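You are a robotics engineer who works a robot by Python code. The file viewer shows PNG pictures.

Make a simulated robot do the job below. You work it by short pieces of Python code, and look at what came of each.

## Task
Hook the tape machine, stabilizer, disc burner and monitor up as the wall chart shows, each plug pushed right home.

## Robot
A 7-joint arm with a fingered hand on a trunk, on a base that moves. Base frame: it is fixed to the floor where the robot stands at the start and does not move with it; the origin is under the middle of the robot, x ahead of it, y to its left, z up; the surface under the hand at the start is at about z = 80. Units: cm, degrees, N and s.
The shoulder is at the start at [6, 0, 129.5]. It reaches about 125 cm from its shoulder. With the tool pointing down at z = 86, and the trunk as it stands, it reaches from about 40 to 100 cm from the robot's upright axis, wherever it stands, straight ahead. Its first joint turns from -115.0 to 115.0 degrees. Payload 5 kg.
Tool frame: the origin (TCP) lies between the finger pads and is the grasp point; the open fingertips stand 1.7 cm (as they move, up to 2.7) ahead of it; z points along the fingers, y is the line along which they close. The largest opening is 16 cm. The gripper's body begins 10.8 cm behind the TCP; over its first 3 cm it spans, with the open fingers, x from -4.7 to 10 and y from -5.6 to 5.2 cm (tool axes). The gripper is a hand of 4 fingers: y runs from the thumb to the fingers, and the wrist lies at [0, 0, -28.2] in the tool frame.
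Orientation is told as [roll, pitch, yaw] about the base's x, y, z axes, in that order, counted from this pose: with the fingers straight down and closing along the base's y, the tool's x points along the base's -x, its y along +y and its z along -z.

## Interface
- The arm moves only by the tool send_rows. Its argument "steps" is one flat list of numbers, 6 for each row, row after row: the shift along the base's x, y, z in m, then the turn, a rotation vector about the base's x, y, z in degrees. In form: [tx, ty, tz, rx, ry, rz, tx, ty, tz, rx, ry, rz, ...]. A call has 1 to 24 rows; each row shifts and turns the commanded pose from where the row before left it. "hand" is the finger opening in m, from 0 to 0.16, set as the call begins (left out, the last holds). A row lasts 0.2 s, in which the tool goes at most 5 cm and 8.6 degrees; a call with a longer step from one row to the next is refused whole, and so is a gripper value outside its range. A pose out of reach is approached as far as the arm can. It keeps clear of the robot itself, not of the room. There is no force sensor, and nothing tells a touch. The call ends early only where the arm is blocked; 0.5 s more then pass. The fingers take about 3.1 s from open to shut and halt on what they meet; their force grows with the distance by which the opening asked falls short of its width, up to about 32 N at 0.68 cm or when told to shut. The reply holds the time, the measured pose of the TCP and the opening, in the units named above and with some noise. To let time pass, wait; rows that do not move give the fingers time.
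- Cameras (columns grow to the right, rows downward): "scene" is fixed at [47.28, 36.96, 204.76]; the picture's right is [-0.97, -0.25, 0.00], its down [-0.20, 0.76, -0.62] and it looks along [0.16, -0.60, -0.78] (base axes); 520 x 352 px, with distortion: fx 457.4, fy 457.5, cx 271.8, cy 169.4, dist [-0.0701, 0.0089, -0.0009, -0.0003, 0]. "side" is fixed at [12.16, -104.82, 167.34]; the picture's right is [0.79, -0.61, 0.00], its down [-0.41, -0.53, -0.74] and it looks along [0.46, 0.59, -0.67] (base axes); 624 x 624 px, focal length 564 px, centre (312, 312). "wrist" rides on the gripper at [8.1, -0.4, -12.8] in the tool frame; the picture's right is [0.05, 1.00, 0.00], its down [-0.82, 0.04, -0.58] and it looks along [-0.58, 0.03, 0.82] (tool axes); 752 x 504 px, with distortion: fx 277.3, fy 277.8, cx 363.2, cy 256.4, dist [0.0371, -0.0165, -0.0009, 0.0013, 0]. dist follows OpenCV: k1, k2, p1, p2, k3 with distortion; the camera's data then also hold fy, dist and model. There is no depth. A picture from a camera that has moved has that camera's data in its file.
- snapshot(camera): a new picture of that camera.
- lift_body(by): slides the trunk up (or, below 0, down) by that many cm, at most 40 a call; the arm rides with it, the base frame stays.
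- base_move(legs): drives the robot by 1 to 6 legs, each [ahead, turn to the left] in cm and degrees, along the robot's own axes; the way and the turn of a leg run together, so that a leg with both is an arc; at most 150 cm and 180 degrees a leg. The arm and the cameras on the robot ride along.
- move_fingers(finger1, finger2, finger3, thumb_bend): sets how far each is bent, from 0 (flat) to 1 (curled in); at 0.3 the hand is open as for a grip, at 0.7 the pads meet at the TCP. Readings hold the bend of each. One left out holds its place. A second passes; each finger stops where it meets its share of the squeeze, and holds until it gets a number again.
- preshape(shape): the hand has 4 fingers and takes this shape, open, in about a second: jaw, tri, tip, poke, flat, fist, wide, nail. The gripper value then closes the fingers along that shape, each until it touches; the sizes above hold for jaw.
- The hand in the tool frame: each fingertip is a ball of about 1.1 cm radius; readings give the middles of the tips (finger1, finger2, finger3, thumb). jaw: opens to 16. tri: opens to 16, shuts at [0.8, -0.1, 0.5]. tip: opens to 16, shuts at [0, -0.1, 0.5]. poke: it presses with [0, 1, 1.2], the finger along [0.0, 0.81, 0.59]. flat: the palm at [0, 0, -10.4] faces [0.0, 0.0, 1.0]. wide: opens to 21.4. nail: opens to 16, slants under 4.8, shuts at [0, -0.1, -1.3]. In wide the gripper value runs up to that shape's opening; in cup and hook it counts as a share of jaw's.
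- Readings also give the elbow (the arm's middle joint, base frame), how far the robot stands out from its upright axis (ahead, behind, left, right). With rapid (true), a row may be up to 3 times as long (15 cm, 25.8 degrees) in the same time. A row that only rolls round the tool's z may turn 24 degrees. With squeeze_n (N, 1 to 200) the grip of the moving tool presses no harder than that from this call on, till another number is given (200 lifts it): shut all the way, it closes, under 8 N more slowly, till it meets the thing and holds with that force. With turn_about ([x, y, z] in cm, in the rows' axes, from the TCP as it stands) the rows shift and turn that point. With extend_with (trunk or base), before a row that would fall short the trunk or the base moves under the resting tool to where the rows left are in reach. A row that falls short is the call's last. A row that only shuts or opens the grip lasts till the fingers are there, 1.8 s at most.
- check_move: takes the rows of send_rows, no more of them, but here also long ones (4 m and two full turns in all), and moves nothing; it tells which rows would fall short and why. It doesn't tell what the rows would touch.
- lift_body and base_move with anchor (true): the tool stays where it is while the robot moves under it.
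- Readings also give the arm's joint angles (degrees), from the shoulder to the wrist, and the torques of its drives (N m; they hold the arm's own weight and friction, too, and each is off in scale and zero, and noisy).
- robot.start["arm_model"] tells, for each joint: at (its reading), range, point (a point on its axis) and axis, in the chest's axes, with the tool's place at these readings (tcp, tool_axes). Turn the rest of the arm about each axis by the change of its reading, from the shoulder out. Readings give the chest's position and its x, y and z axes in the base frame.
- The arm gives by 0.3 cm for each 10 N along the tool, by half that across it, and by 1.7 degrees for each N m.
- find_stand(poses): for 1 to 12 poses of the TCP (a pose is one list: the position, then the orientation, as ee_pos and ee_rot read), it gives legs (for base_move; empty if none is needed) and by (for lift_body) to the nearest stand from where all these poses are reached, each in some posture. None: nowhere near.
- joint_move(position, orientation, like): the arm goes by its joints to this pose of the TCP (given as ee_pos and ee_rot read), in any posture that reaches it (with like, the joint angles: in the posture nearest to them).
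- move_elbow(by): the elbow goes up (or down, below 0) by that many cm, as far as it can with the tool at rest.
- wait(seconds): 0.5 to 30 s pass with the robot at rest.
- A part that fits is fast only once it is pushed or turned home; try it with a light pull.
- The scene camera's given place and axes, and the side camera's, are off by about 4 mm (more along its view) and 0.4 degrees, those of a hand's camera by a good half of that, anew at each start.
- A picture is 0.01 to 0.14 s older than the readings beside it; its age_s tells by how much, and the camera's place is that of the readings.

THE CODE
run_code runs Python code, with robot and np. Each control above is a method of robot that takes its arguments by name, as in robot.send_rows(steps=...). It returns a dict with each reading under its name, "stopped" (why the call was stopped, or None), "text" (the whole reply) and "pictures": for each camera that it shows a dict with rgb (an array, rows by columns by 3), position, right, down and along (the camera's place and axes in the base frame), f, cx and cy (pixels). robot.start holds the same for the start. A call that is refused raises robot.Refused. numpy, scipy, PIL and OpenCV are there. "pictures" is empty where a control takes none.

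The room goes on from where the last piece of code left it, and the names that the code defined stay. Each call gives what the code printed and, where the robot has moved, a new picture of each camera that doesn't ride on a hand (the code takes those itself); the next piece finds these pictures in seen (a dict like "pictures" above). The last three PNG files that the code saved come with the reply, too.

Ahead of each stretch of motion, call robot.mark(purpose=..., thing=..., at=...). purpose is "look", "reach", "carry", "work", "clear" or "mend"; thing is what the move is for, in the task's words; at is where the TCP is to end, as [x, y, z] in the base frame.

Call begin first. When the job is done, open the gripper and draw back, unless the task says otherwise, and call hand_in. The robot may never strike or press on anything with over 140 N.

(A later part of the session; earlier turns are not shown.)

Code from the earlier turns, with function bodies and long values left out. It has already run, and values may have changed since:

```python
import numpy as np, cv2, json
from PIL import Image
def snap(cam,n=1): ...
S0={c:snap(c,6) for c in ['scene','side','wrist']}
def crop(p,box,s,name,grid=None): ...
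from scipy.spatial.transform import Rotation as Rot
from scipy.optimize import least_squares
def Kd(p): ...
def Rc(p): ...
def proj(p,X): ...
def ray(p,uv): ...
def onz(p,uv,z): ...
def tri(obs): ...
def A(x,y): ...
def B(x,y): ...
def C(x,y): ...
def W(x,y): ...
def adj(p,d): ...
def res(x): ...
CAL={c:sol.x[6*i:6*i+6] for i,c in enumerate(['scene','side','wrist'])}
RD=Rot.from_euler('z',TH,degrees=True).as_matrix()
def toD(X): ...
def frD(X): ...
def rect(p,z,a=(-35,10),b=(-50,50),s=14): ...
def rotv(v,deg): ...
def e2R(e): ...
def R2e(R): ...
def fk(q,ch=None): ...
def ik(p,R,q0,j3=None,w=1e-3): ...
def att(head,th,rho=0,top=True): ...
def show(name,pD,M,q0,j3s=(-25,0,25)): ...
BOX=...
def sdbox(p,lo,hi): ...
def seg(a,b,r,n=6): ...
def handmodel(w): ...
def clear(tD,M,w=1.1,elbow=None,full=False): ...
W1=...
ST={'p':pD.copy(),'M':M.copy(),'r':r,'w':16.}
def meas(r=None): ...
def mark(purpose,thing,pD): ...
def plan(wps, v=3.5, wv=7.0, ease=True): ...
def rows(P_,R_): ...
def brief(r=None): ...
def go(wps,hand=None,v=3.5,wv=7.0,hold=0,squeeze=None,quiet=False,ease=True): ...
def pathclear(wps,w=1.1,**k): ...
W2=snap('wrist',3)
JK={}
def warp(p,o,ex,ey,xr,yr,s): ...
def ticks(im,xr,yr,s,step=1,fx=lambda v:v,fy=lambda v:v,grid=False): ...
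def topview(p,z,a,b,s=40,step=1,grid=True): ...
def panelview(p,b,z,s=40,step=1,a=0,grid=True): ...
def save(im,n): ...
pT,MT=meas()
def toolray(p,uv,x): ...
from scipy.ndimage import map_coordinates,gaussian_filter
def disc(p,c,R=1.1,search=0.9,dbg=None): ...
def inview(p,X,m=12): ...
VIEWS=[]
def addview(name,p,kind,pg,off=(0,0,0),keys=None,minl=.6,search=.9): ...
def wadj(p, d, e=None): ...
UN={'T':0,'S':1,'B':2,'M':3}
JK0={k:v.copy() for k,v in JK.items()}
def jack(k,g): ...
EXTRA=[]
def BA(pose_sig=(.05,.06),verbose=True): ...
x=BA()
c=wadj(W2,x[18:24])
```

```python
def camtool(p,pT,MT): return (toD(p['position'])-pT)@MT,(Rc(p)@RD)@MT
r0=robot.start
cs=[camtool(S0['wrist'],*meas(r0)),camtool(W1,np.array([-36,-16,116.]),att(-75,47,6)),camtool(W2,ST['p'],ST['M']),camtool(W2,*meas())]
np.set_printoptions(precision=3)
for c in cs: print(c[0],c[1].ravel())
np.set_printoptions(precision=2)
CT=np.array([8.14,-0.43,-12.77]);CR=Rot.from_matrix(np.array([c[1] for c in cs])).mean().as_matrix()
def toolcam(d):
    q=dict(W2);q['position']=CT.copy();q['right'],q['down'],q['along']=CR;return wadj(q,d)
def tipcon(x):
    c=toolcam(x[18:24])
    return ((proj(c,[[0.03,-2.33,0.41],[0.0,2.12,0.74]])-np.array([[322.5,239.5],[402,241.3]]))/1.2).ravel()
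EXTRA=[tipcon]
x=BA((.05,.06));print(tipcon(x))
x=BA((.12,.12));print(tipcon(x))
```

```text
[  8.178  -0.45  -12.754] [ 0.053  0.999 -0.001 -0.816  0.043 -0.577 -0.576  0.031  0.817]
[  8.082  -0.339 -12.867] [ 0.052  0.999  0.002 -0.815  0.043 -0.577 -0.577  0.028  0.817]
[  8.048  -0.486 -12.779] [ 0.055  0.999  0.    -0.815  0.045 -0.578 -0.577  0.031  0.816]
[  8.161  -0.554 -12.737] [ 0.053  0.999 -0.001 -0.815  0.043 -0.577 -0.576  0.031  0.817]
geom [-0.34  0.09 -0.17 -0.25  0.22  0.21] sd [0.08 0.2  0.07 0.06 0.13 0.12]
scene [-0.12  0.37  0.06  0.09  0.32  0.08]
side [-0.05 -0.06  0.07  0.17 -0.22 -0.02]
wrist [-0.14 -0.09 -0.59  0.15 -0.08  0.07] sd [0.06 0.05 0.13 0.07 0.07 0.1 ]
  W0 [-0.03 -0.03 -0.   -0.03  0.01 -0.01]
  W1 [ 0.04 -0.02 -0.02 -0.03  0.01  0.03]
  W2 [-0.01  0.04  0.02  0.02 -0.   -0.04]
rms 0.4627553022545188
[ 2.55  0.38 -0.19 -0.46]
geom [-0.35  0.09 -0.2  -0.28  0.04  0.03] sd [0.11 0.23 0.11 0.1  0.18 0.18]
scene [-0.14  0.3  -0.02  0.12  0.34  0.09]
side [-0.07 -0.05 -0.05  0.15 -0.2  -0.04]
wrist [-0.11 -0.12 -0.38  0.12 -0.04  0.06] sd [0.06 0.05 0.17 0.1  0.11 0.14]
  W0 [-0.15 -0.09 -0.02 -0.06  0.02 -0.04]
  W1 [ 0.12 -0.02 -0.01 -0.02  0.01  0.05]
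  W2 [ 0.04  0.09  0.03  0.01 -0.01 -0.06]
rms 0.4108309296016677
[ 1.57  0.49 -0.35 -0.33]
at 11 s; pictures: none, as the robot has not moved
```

```python
XB=BA((.08,.1),False);print(XB[:6],XB[18:24])
def setcal(x):
    global CAL,DW,JK
    CAL['scene']=x[6:12];CAL['side']=x[12:18];DW=x[18:24];JK={k:jack(k,x) for k in JK0}
setcal(XB)
for k in BOX:
    if k not in('table','wall'): BOX[k][0][0]=-0.36
def handmodel(w):
    h=w/2+1.1;k=(h-2.2)
    m={'thumb':seg([0,-h-.1,.41],[0,-3.23-k*.75,-2.15],1.18)+seg([0,-3.23-k*.75,-2.15],[0,-5.35-k*.4,-5.28],1.3)+seg([0,-5.35-k*.4,-5.28],[0,-4.2,-11.5],1.45),
       'f2':seg([0,h-.1,.74],[0,3.58+k*.75,-1.48],1.1)+seg([0,3.58+k*.75,-1.48],[0,5.12+k*.4,-4.93],1.15)+seg([0,5.12+k*.4,-4.93],[0,4,-11.5],1.25),
       'f1':seg([3.05,12.45,-1.32],[3,4,-11.5],1.1,10),'f3':seg([-3.05,12.45,-1.37],[-3,4,-11.5],1.1,10),
       'palm':[[x,y,z,1.8] for x in (-2.9,0,2.9) for y in (-3.6,0,3.4) for z in (-12.6,-15)],
       'cam':seg([8.1,-.4,-12.6],[9.3,-.4,-14.5],1.7,3),'neck':seg([0,0,-17],[0,0,-28],4),'wrist':[[0,0,-28.2,5.8]],'lug':[[-6.2,0,-18.5,1.8]]}
    return {k:np.array(v) for k,v in m.items()}
PIN=np.array([0,-0.1,0.57])
def pose(pinch,M): return (np.array(pinch,float)-M@PIN,M)
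def wr(n=3):
    p=snap('wrist',n);q=wadj(p,DW);q['raw']=p;q['rd']=ST['r'];q['cmd']=(ST['p'].copy(),ST['M'].copy());return q
def fx(c,n=4): return adj(snap(c,n),CAL[c])
sd=adj(S0['side'],CAL['side'])
save(np.vstack([topview(sd,80.55,(-14,0),(-33,-12),50),topview(wadj(W2,DW),80.55,(-14,0),(-33,-12),50)]),'a.png')
for ps in (10,13,16): print(ps,clear(*pose([-7.0,-18.1,81.25],att(-90+ps,52,9)),w=1.8,full=True))
```

```text
[-0.35  0.1  -0.19 -0.27  0.14  0.14] [-0.13 -0.11 -0.5   0.14 -0.06  0.07]
10 [('thumb/table', -0.1), ('f2/table', 0.4), ('thumb/burn', 0.4), ('f3/table', 0.9), ('palm/burn', 1.3), ('palm/mon', 1.6), ('wrist/stab', 2.4), ('cam/mon', 3.2)]
13 [('thumb/table', -0.1), ('f2/table', 0.4), ('thumb/burn', 0.7), ('f3/table', 0.9), ('palm/burn', 1.8), ('palm/mon', 2.2), ('cam/mon', 3.5), ('wrist/stab', 3.6)]
16 [('thumb/table', -0.1), ('f2/table', 0.4), ('f3/table', 0.9), ('thumb/burn', 1.0), ('palm/burn', 2.3), ('palm/mon', 2.7), ('cam/mon', 3.9), ('cam/burn', 4.3)]
at 11 s; pictures: a.png
```

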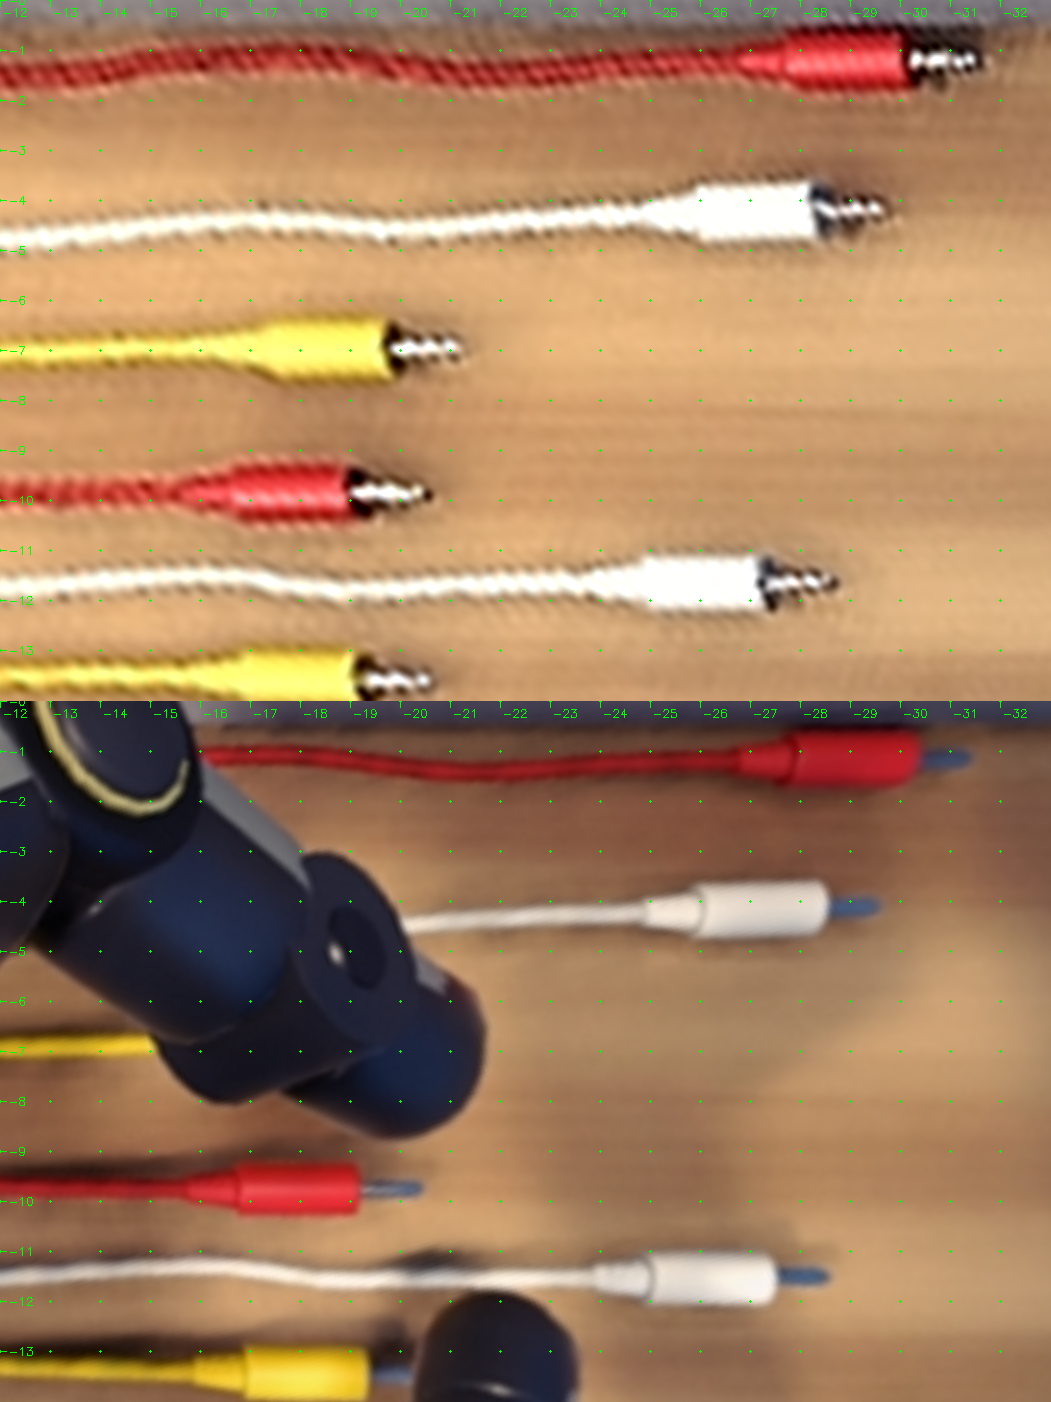

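```python
M=att(-79,52,8)
wp=[pose([-6.85,-18.3,83.0],M)]
print(pathclear(wp,2.0))
mark('reach','right plug of the inner yellow lead',pose([-6.85,-18.3,81.2],M)[0])
go(wp,hand=1.75,v=2.5)
W3=wr();crop(W3,(0,0,752,504),2,'c.png')
save(topview(W3,80.55,(-14,0),(-33,-12),60),'a.png')
addview('W3',W3['raw'],'wrist',W3,search=.5)
```

```text
(2, [('thumb/burn', 0.4), ('palm/burn', 1.5), ('palm/mon', 1.6), ('thumb/table', 1.6), ('f2/table', 2.1), ('f3/table', 2.4)])
t 12.5 tcp [ -7.   -18.02  83.24] err [-0.02 -0.15 -0.12] rot err [-0.04  0.08  0.3 ] w 1.63 stop None
  q [41.6, 73.7, 2.1, 79.1, 85.6, -46.7, 44.5] tq [-1.86, -55.93, 1.18, -10.22, -1.07, -1.25, -0.09] 
  tips [[2.98, 12.61, -1.49], [0.03, 1.85, 0.63], [-3.0, 11.54, -0.71], [-0.05, -2.03, 0.39]] bend [0.01, 0.66, 0.08, 0.66]
W3 BI_y [ 0.    0.05 -0.19] 1.03 0.75 77
W3 BI_r [ 0.   -0.02 -0.18] 1.09 0.73 65
W3 BO_y [ 0.   -0.05 -0.2 ] 1.05 1.0 104
W3 BO_w [ 0.   -0.08 -0.19] 1.03 0.94 111
W3 BO_r [ 0.   -0.09 -0.2 ] 1.1 0.98 126
at 13 s; pictures: scene, side, c.png, a.png
```

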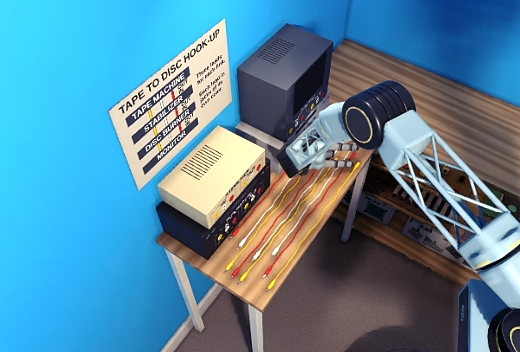

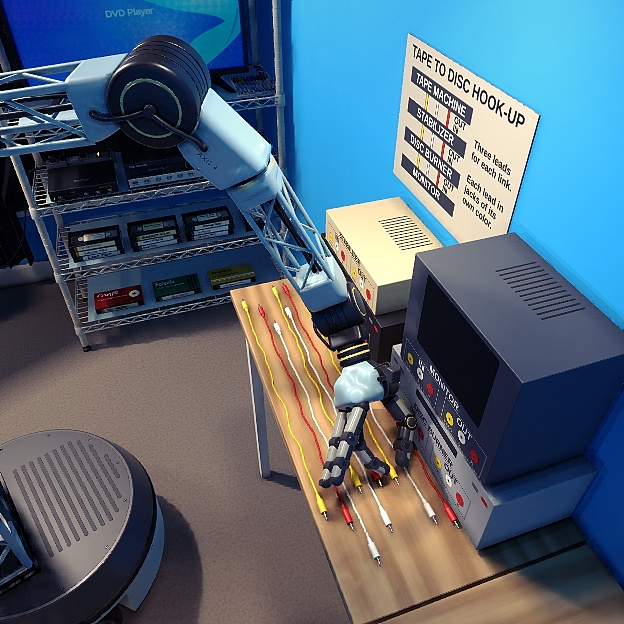

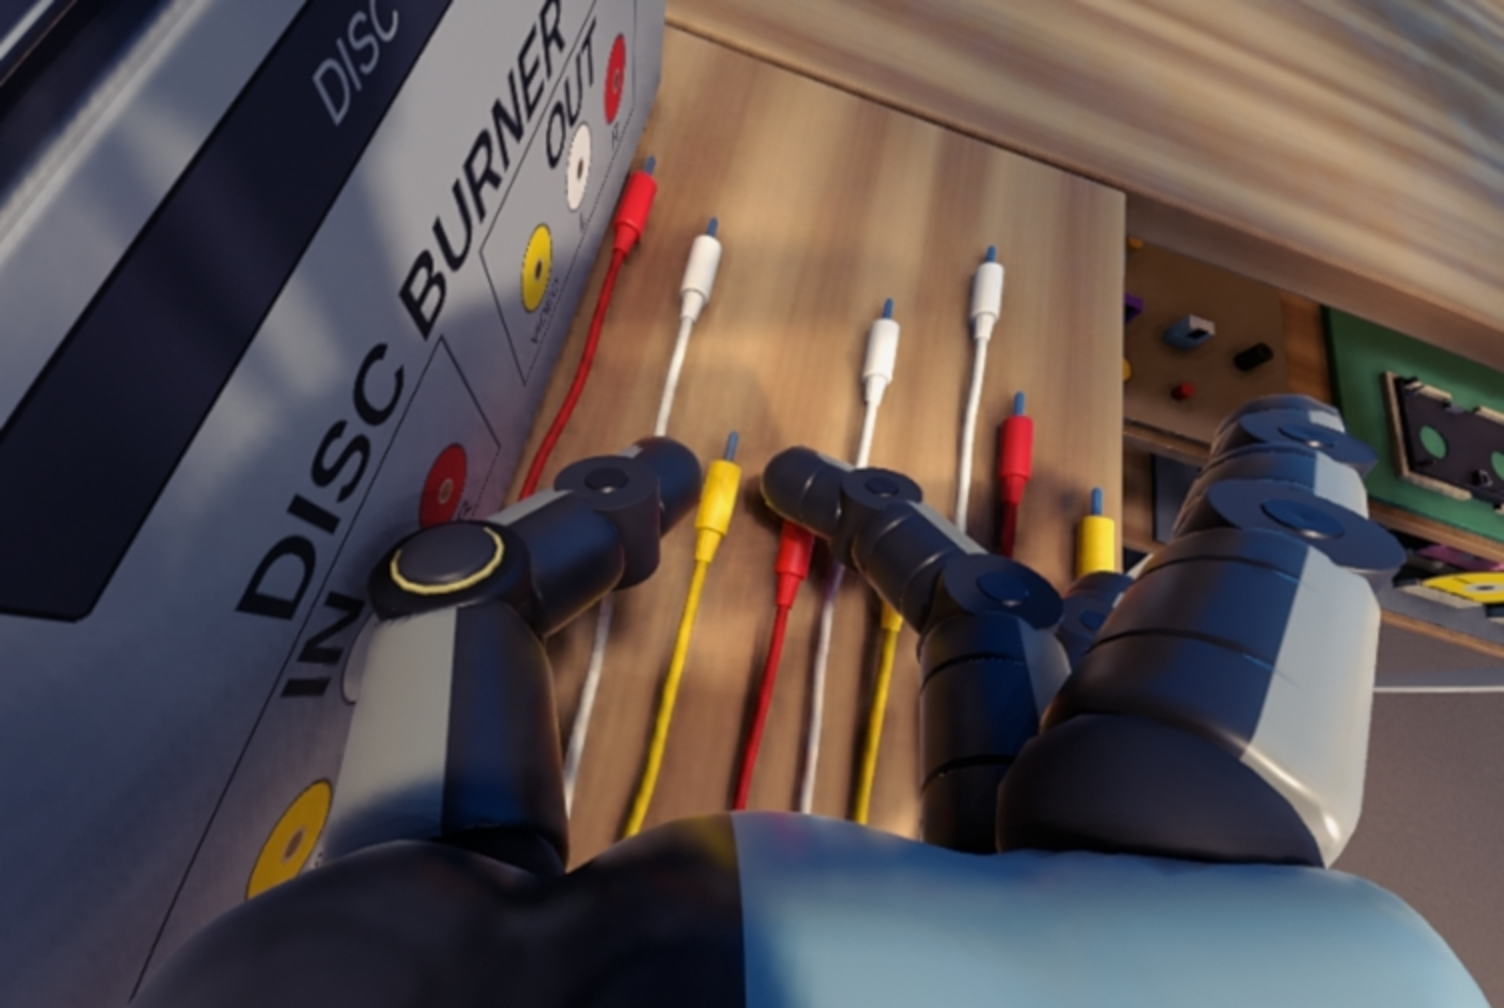

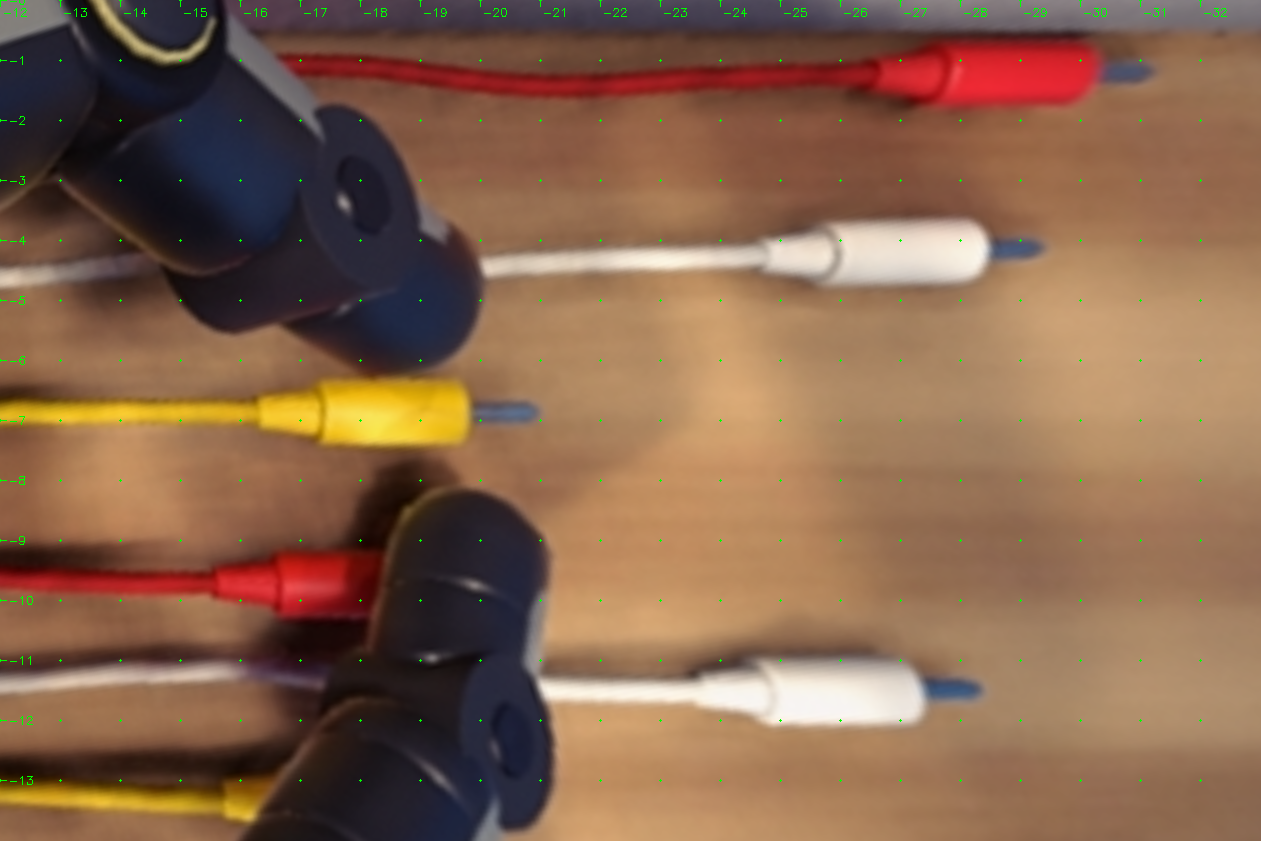

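```python
c=robot.check_move(steps=[0,0,0,0,0,0]);print(c['text'])
p=fx('side');crop(p,(290,380,470,560),6,'b.png')
pT,MT=meas()
for t in ST['r']['fingertips']: print(pT+MT@t)
print(ST['r']['text'])
```

```text
every row is in reach
fingertips at the last pose, as now bent (base frame): [[45.4, -68.4, 88.3], [55.4, -69.6, 83.2], [46.0, -65.4, 83.0], [59.3, -70.0, 82.8]]
[-18.67 -21.02  88.25]
[ -8.75 -18.9   83.14]
[-18.94 -17.95  82.95]
[ -5.02 -17.91  82.68]
clock: 12.5
ee_pos: [57.23, -69.54, 83.24]
ee_rot: [13.0, 51.3, 92.7]
grip_width: 1.63
shape: tip
bend: [0.01, 0.66, 0.08, 0.66]
fingertips: [[2.98, 12.61, -1.49], [0.03, 1.85, 0.63], [-3.0, 11.54, -0.71], [-0.05, -2.03, 0.39]]
joint angles: [41.6, 73.7, 2.1, 79.1, 85.6, -46.7, 44.5]
joint torques: [-1.86, -55.93, 1.18, -10.22, -1.07, -1.25, -0.09]
elbow: [42.88, -32.45, 139.5]
joints allow a turn about the tool's z of: [130.0, -210.0]
trunk travel left (down, up): [-65.0, 34.0]
robot x, y, heading: [0.28, -0.21, 0.1]
stands out: [69.5, 31.0, 35.0, 72.3]
chest position: [-0.07, 0.0, 129.52]
chest axes: [[1.0, -0.0001, 0.0], [0.0001, 1.0, 0.0002], [0.0, -0.0002, 1.0]]
at 13 s; pictures: scene, side, b.png
```

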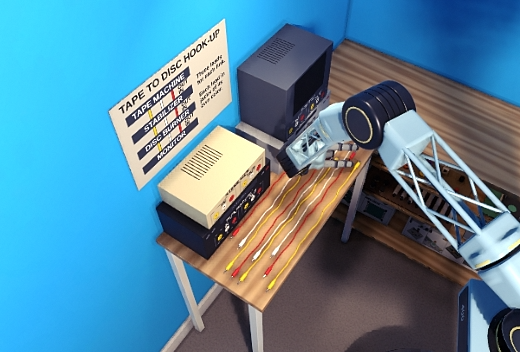

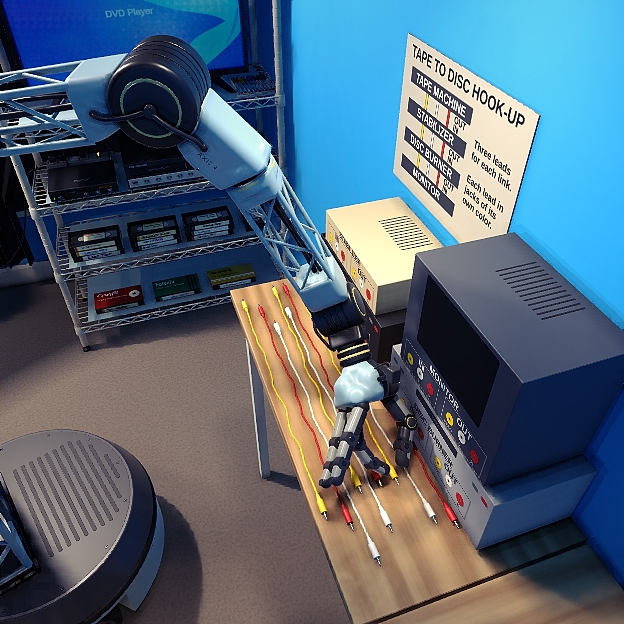

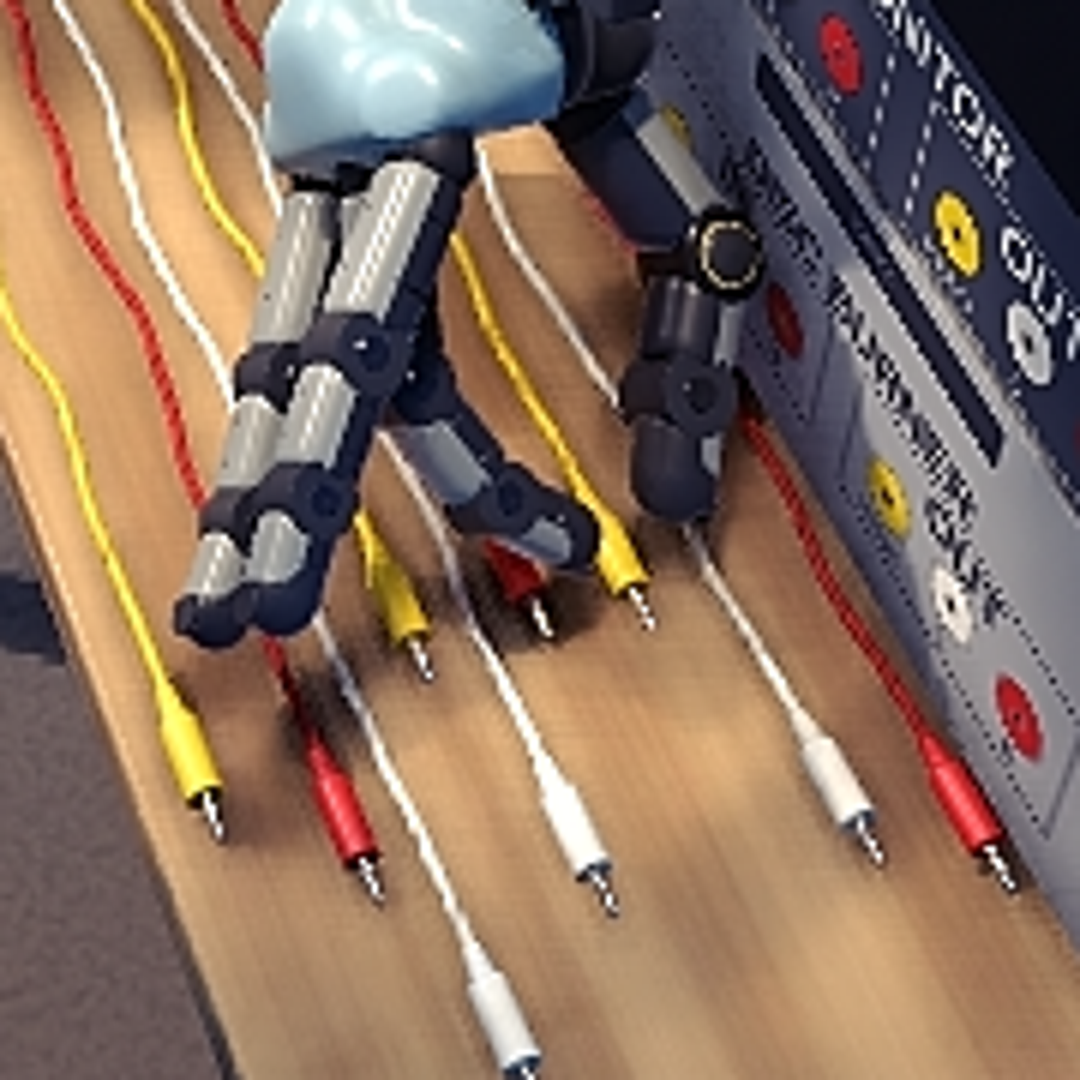

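```python
def tipsD(r=None):
    r=r or ST['r'];pT,MT=meas(r);return np.array([pT+MT@t for t in r['fingertips']])
def zoomw(p,name='c.png',box=(250,150,490,330),s=6): crop(p,box,s,name,10)
M=att(-79,52,7.5)
go([pose([-6.85,-18.15,81.9],M),pose([-7.0,-18.15,81.25],M)],v=0.6)
print(tipsD())
W4=wr();zoomw(W4)
p=fx('side');crop(p,(310,410,450,540),7,'b.png')
```

```text
t 13.7 tcp [ -7.01 -17.59  81.94] err [0.13 0.13 0.33] rot err [ 0.15 -0.46  0.43] w 1.65 stop None
  q [41.3, 74.8, 2.0, 78.6, 84.7, -46.4, 46.6] tq [-2.57, -46.22, 3.04, -6.9, -0.01, 0.43, -0.33] 
  tips [[2.98, 12.61, -1.49], [0.03, 1.85, 0.63], [-2.99, 12.38, -1.51], [-0.05, -2.03, 0.39]] bend [0.01, 0.66, 0.02, 0.66]
[[-18.76 -20.65  86.72]
 [ -8.75 -18.47  81.8 ]
 [-19.83 -17.09  82.04]
 [ -5.02 -17.47  81.41]]
at 14 s; pictures: scene, side, c.png, b.png
```

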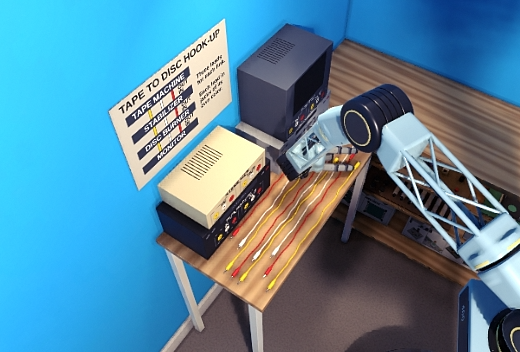

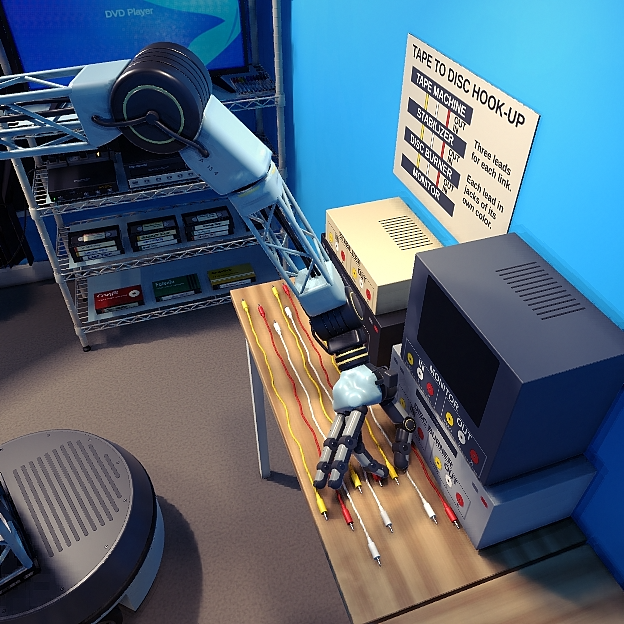

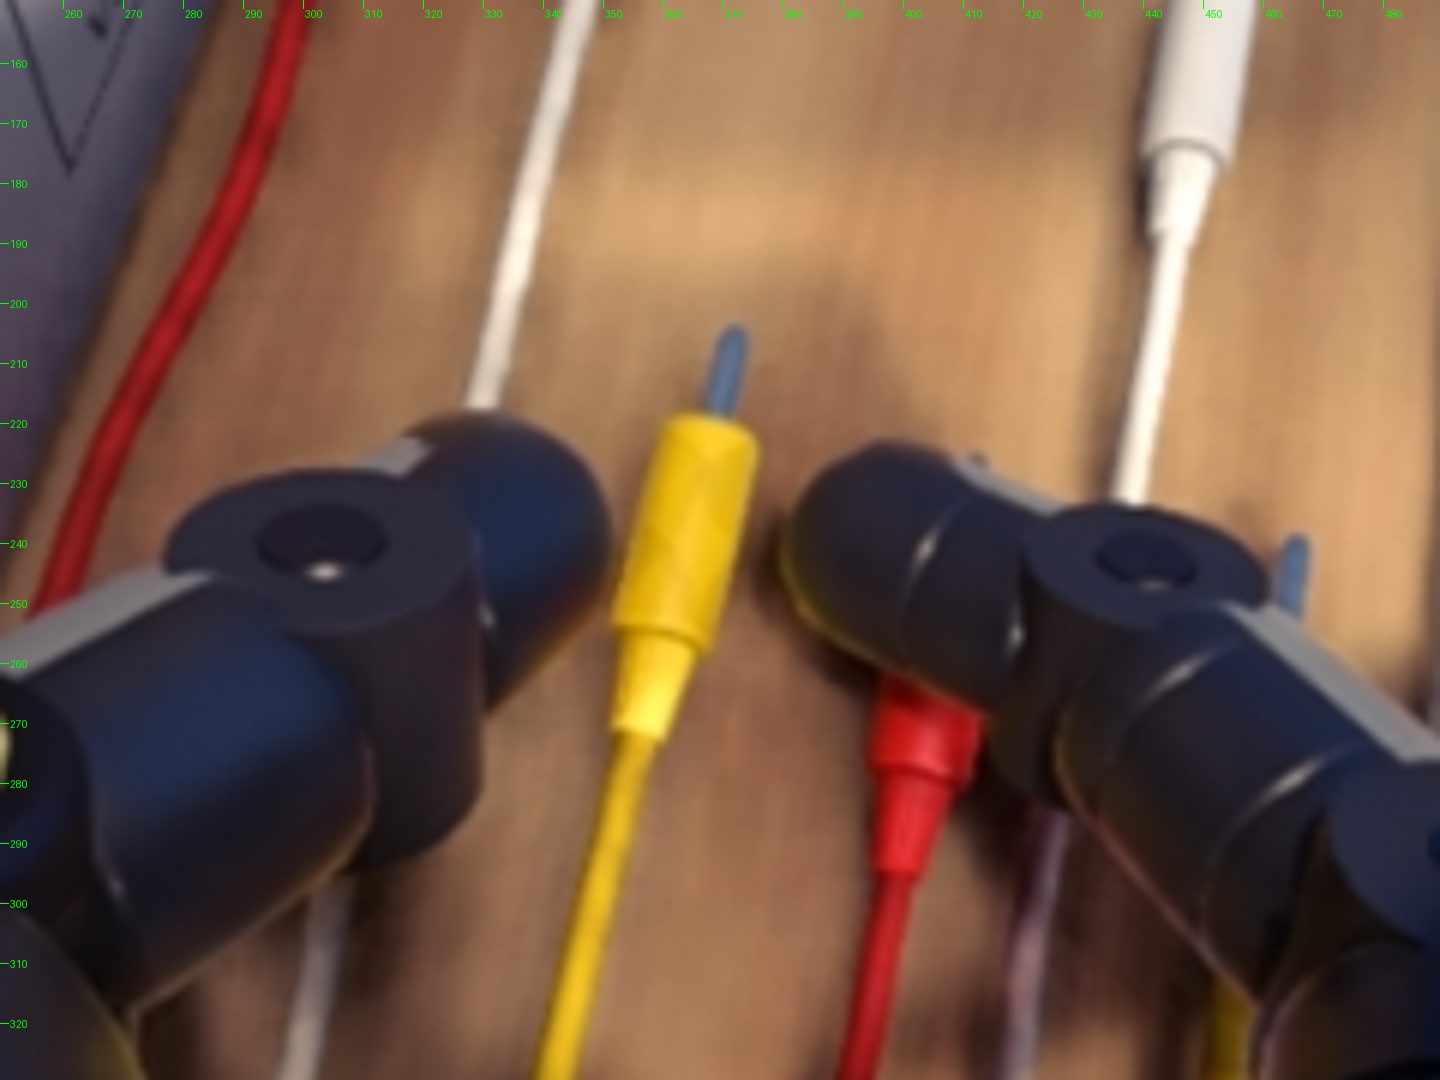

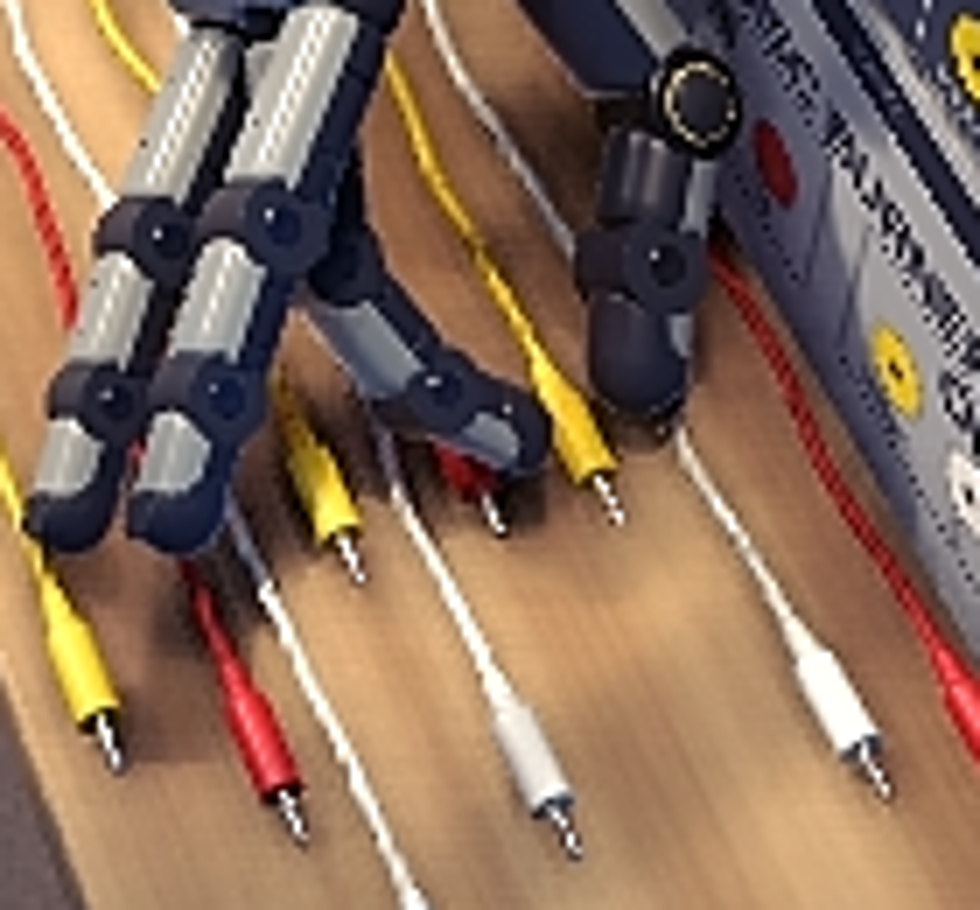

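```python
M=att(-82,52,7)
go([pose([-6.9,-18.15,81.62],att(-79,52,7.5)),pose([-7.9,-18.15,81.6],att(-80,52,7.5)),pose([-7.45,-18.15,81.3],M)],v=0.45)
print(tipsD())
W4=wr();zoomw(W4)
```

```text
t 15.8 tcp [ -7.37 -17.64  82.  ] err [0.19 0.07 0.34] rot err [-0.27  0.06 -0.13] w 1.54 stop None
  q [41.4, 75.3, 2.7, 77.3, 87.7, -48.5, 45.7] tq [0.94, -45.19, 0.76, -6.23, 0.48, -0.25, -0.11] 
  tips [[2.98, 12.61, -1.49], [0.05, 1.75, 0.62], [-2.99, 12.38, -1.51], [-0.05, -2.03, 0.39]] bend [0.01, 0.67, 0.02, 0.66]
[[-19.28 -19.93  86.8 ]
 [ -9.07 -18.4   81.88]
 [-20.13 -16.35  82.1 ]
 [ -5.38 -17.65  81.47]]
at 16 s; pictures: scene, side, c.png
```

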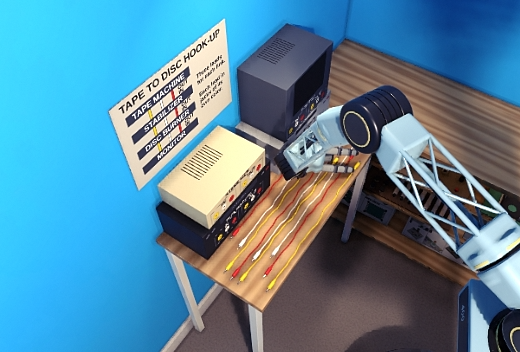

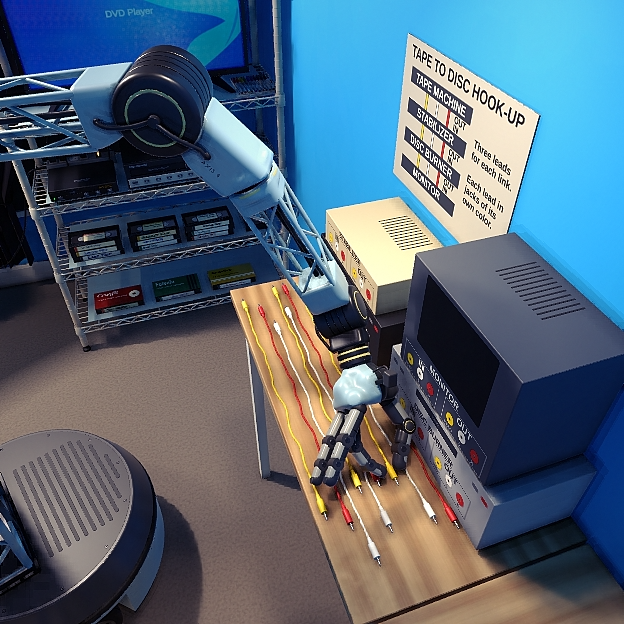

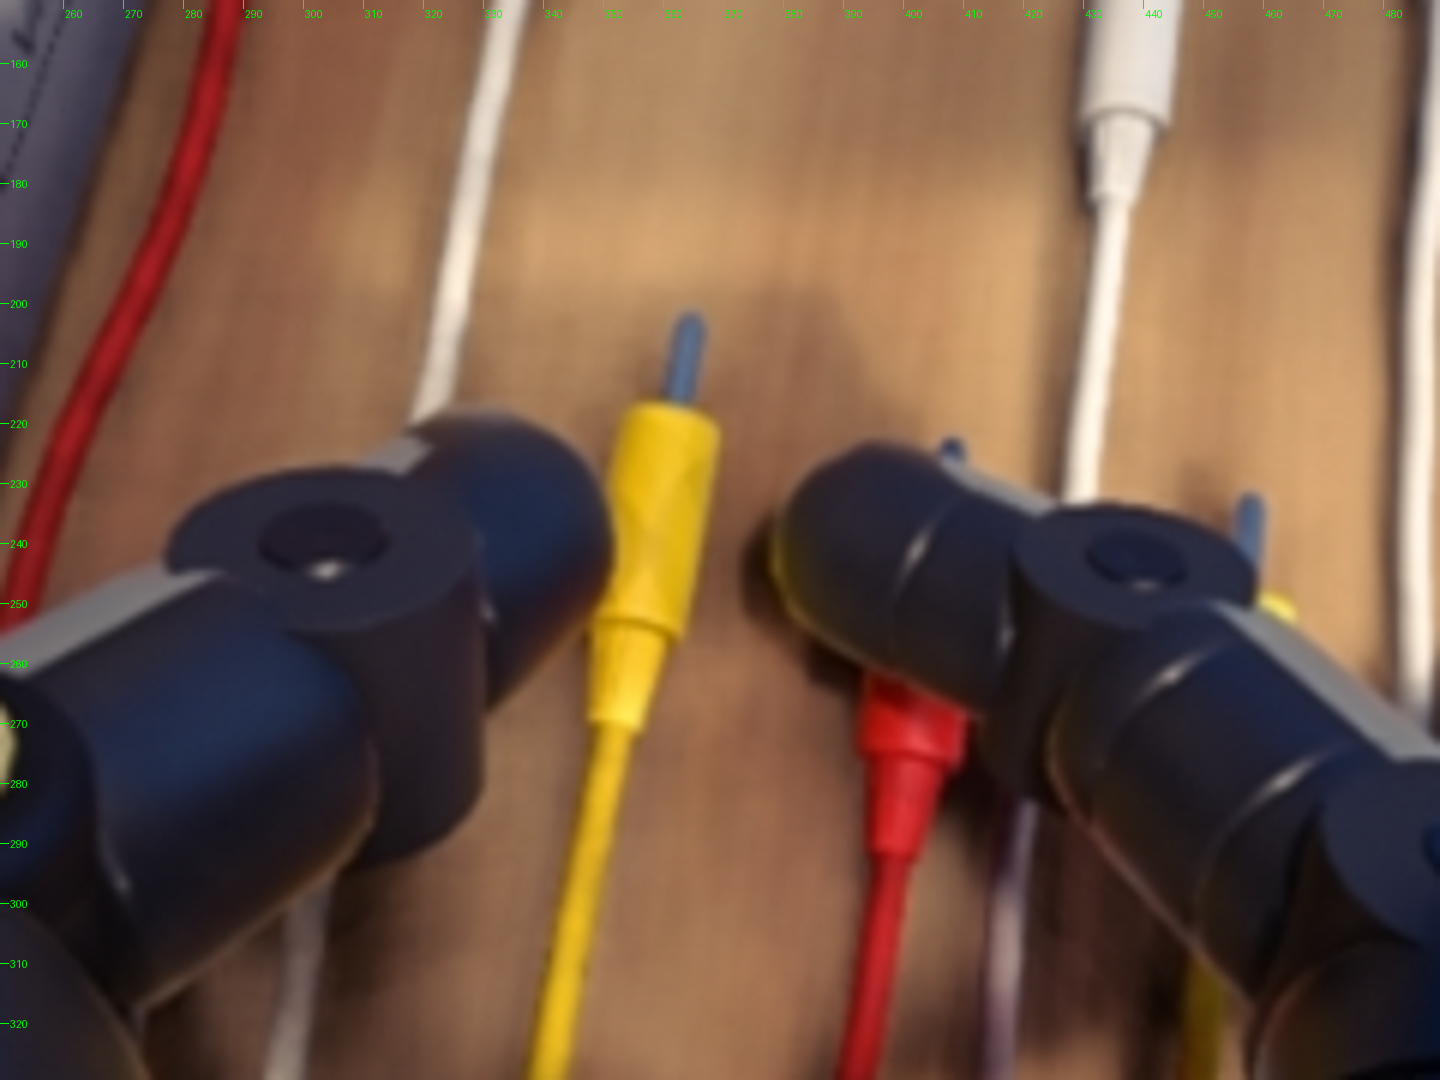

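```python
save(np.vstack([topview(W3,80.55,(-14,-2),(-26,-8),60),topview(W4,80.55,(-14,-2),(-26,-8),60)]),'a.png')
def campose(q):
    p=q['raw'];MT=RD.T@Rc(p).T@CR;return toD(p['position'])-MT@CT,MT
for q in (W2,W3,W4): print(campose(q)[0] if 'raw' in q else '', meas(q['rd'])[0] if 'rd' in q else '')
```

```text
[ -7.  -17.8  83.1] [ -7.   -18.02  83.24]
[ -7.43 -17.51  82.09] [ -7.37 -17.64  82.  ]
at 16 s; pictures: a.png
```

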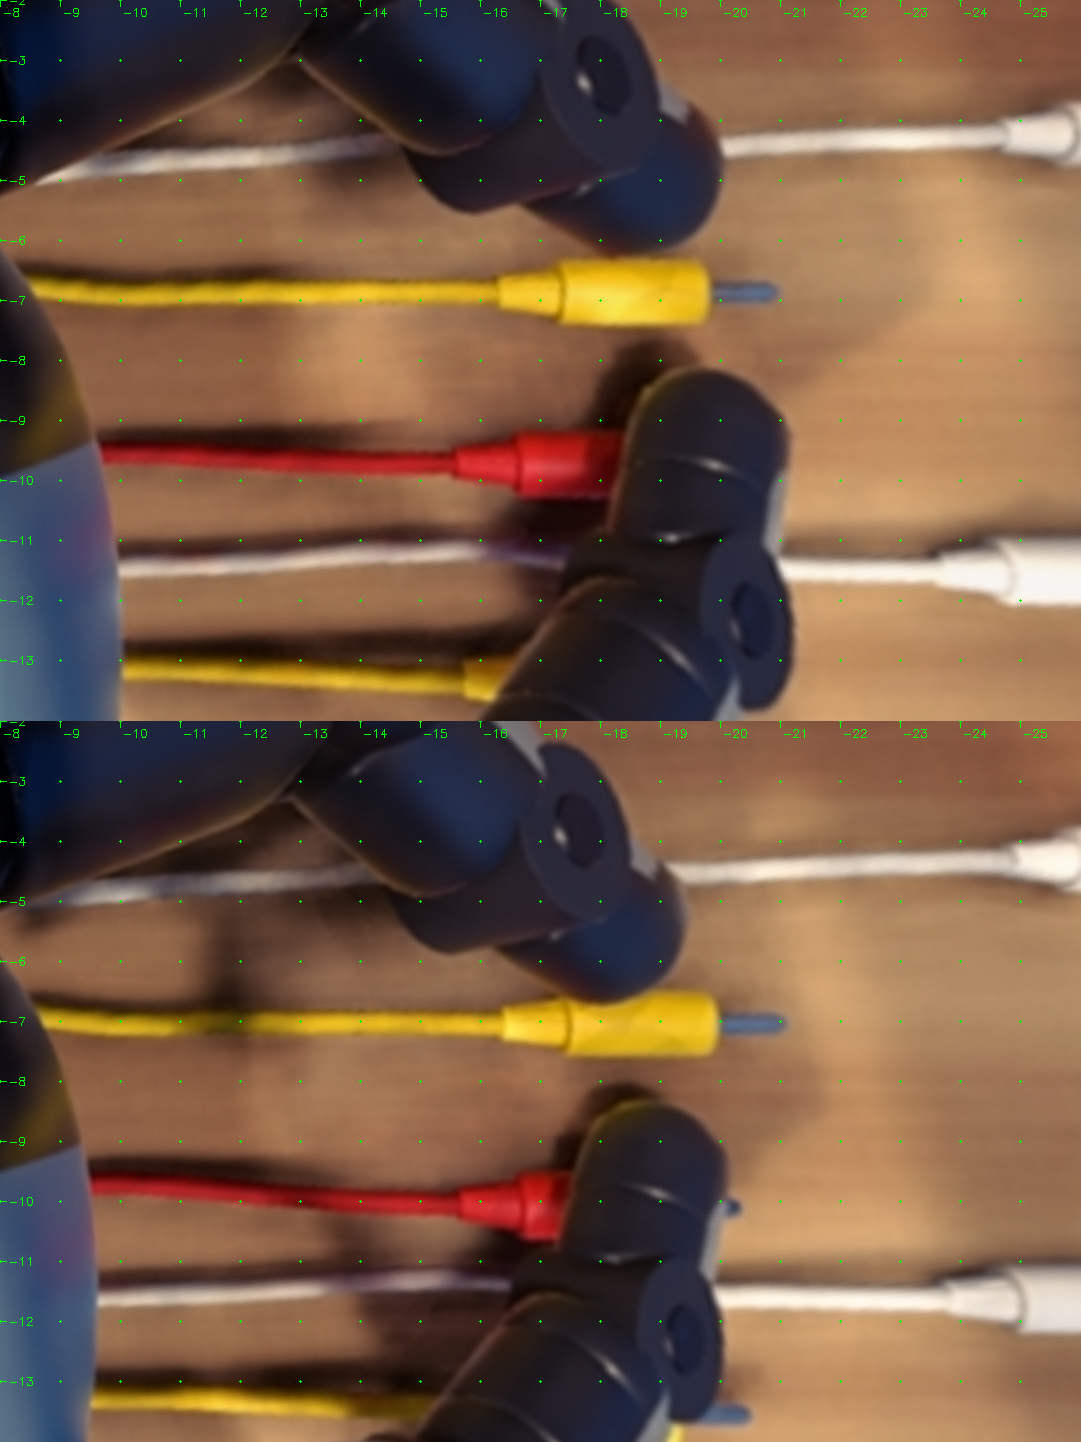

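```python
M=att(-84,52,6.5)
go([pose([-7.3,-17.6,82.1],att(-82,52,7)),pose([-7.2,-14.6,82.0],M),pose([-7.2,-14.4,81.3],M)],hand=0.95,v=1.0)
print(tipsD())
W4=wr();save(topview(W4,80.55,(-14,-2),(-26,-8),60),'a.png')
```

```text
t 17.8 tcp [ -7.05 -14.09  81.92] err [ 0.25 -0.13  0.26] rot err [-0.27 -0.44  0.12] w 0.98 stop None
  q [39.4, 75.2, 3.9, 78.1, 89.8, -51.1, 47.8] tq [-1.31, -44.31, 4.29, -4.38, 0.87, 0.82, -0.48] 
  tips [[2.98, 12.61, -1.49], [-0.02, 1.46, 0.61], [-2.99, 12.38, -1.51], [0.01, -1.71, 0.43]] bend [0.01, 0.68, 0.02, 0.67]
[[-19.11 -16.02  86.51]
 [ -8.49 -14.72  81.69]
 [-19.77 -12.41  81.8 ]
 [ -5.35 -14.26  81.49]]
at 18 s; pictures: scene, side, a.png
```

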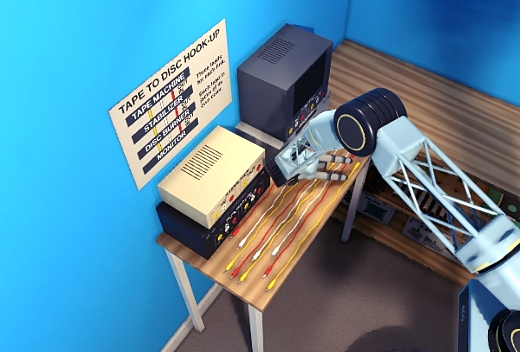

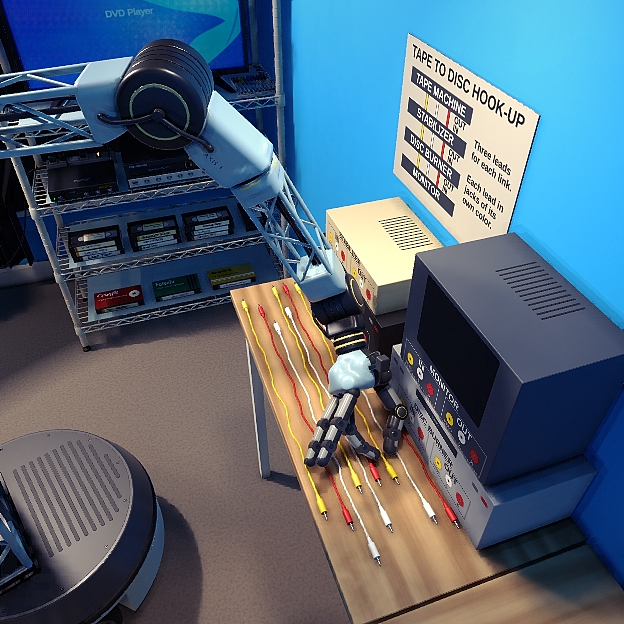

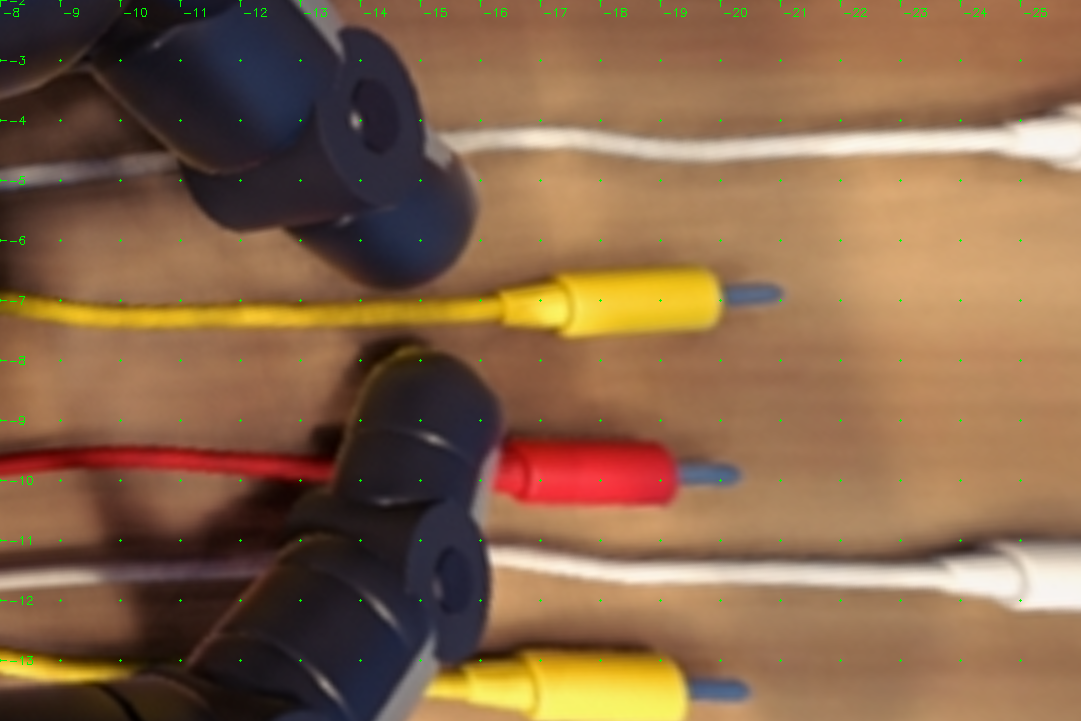

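```python
M=att(-84,48,5)
go([pose([-7.4,-14.5,81.5],att(-84,51,6)),pose([-8.8,-14.7,81.47],M)],v=0.6,wv=2)
print(tipsD())
ZT=80.2;ZP=ZT+.55
W4=wr();save(topview(W4,ZP,(-14,-2),(-26,-8),60),'a.png')
```

```text
t 19.0 tcp [ -8.48 -14.24  81.99] err [0.43 0.05 0.13] rot err [-0.28 -0.36 -0.19] w 1.04 stop None
  q [41.6, 72.8, 4.8, 81.5, 89.7, -47.7, 48.6] tq [1.56, -47.0, 2.65, -5.93, 0.38, -0.8, -0.24] 
  tips [[2.98, 12.61, -1.49], [-0.02, 1.46, 0.61], [-2.99, 12.38, -1.51], [-0.01, -1.78, 0.32]] bend [0.01, 0.68, 0.02, 0.67]
[[-20.64 -16.34  86.22]
 [ -9.92 -14.83  81.69]
 [-21.17 -12.39  81.77]
 [ -6.71 -14.29  81.63]]
at 19 s; pictures: scene, side, a.png
```

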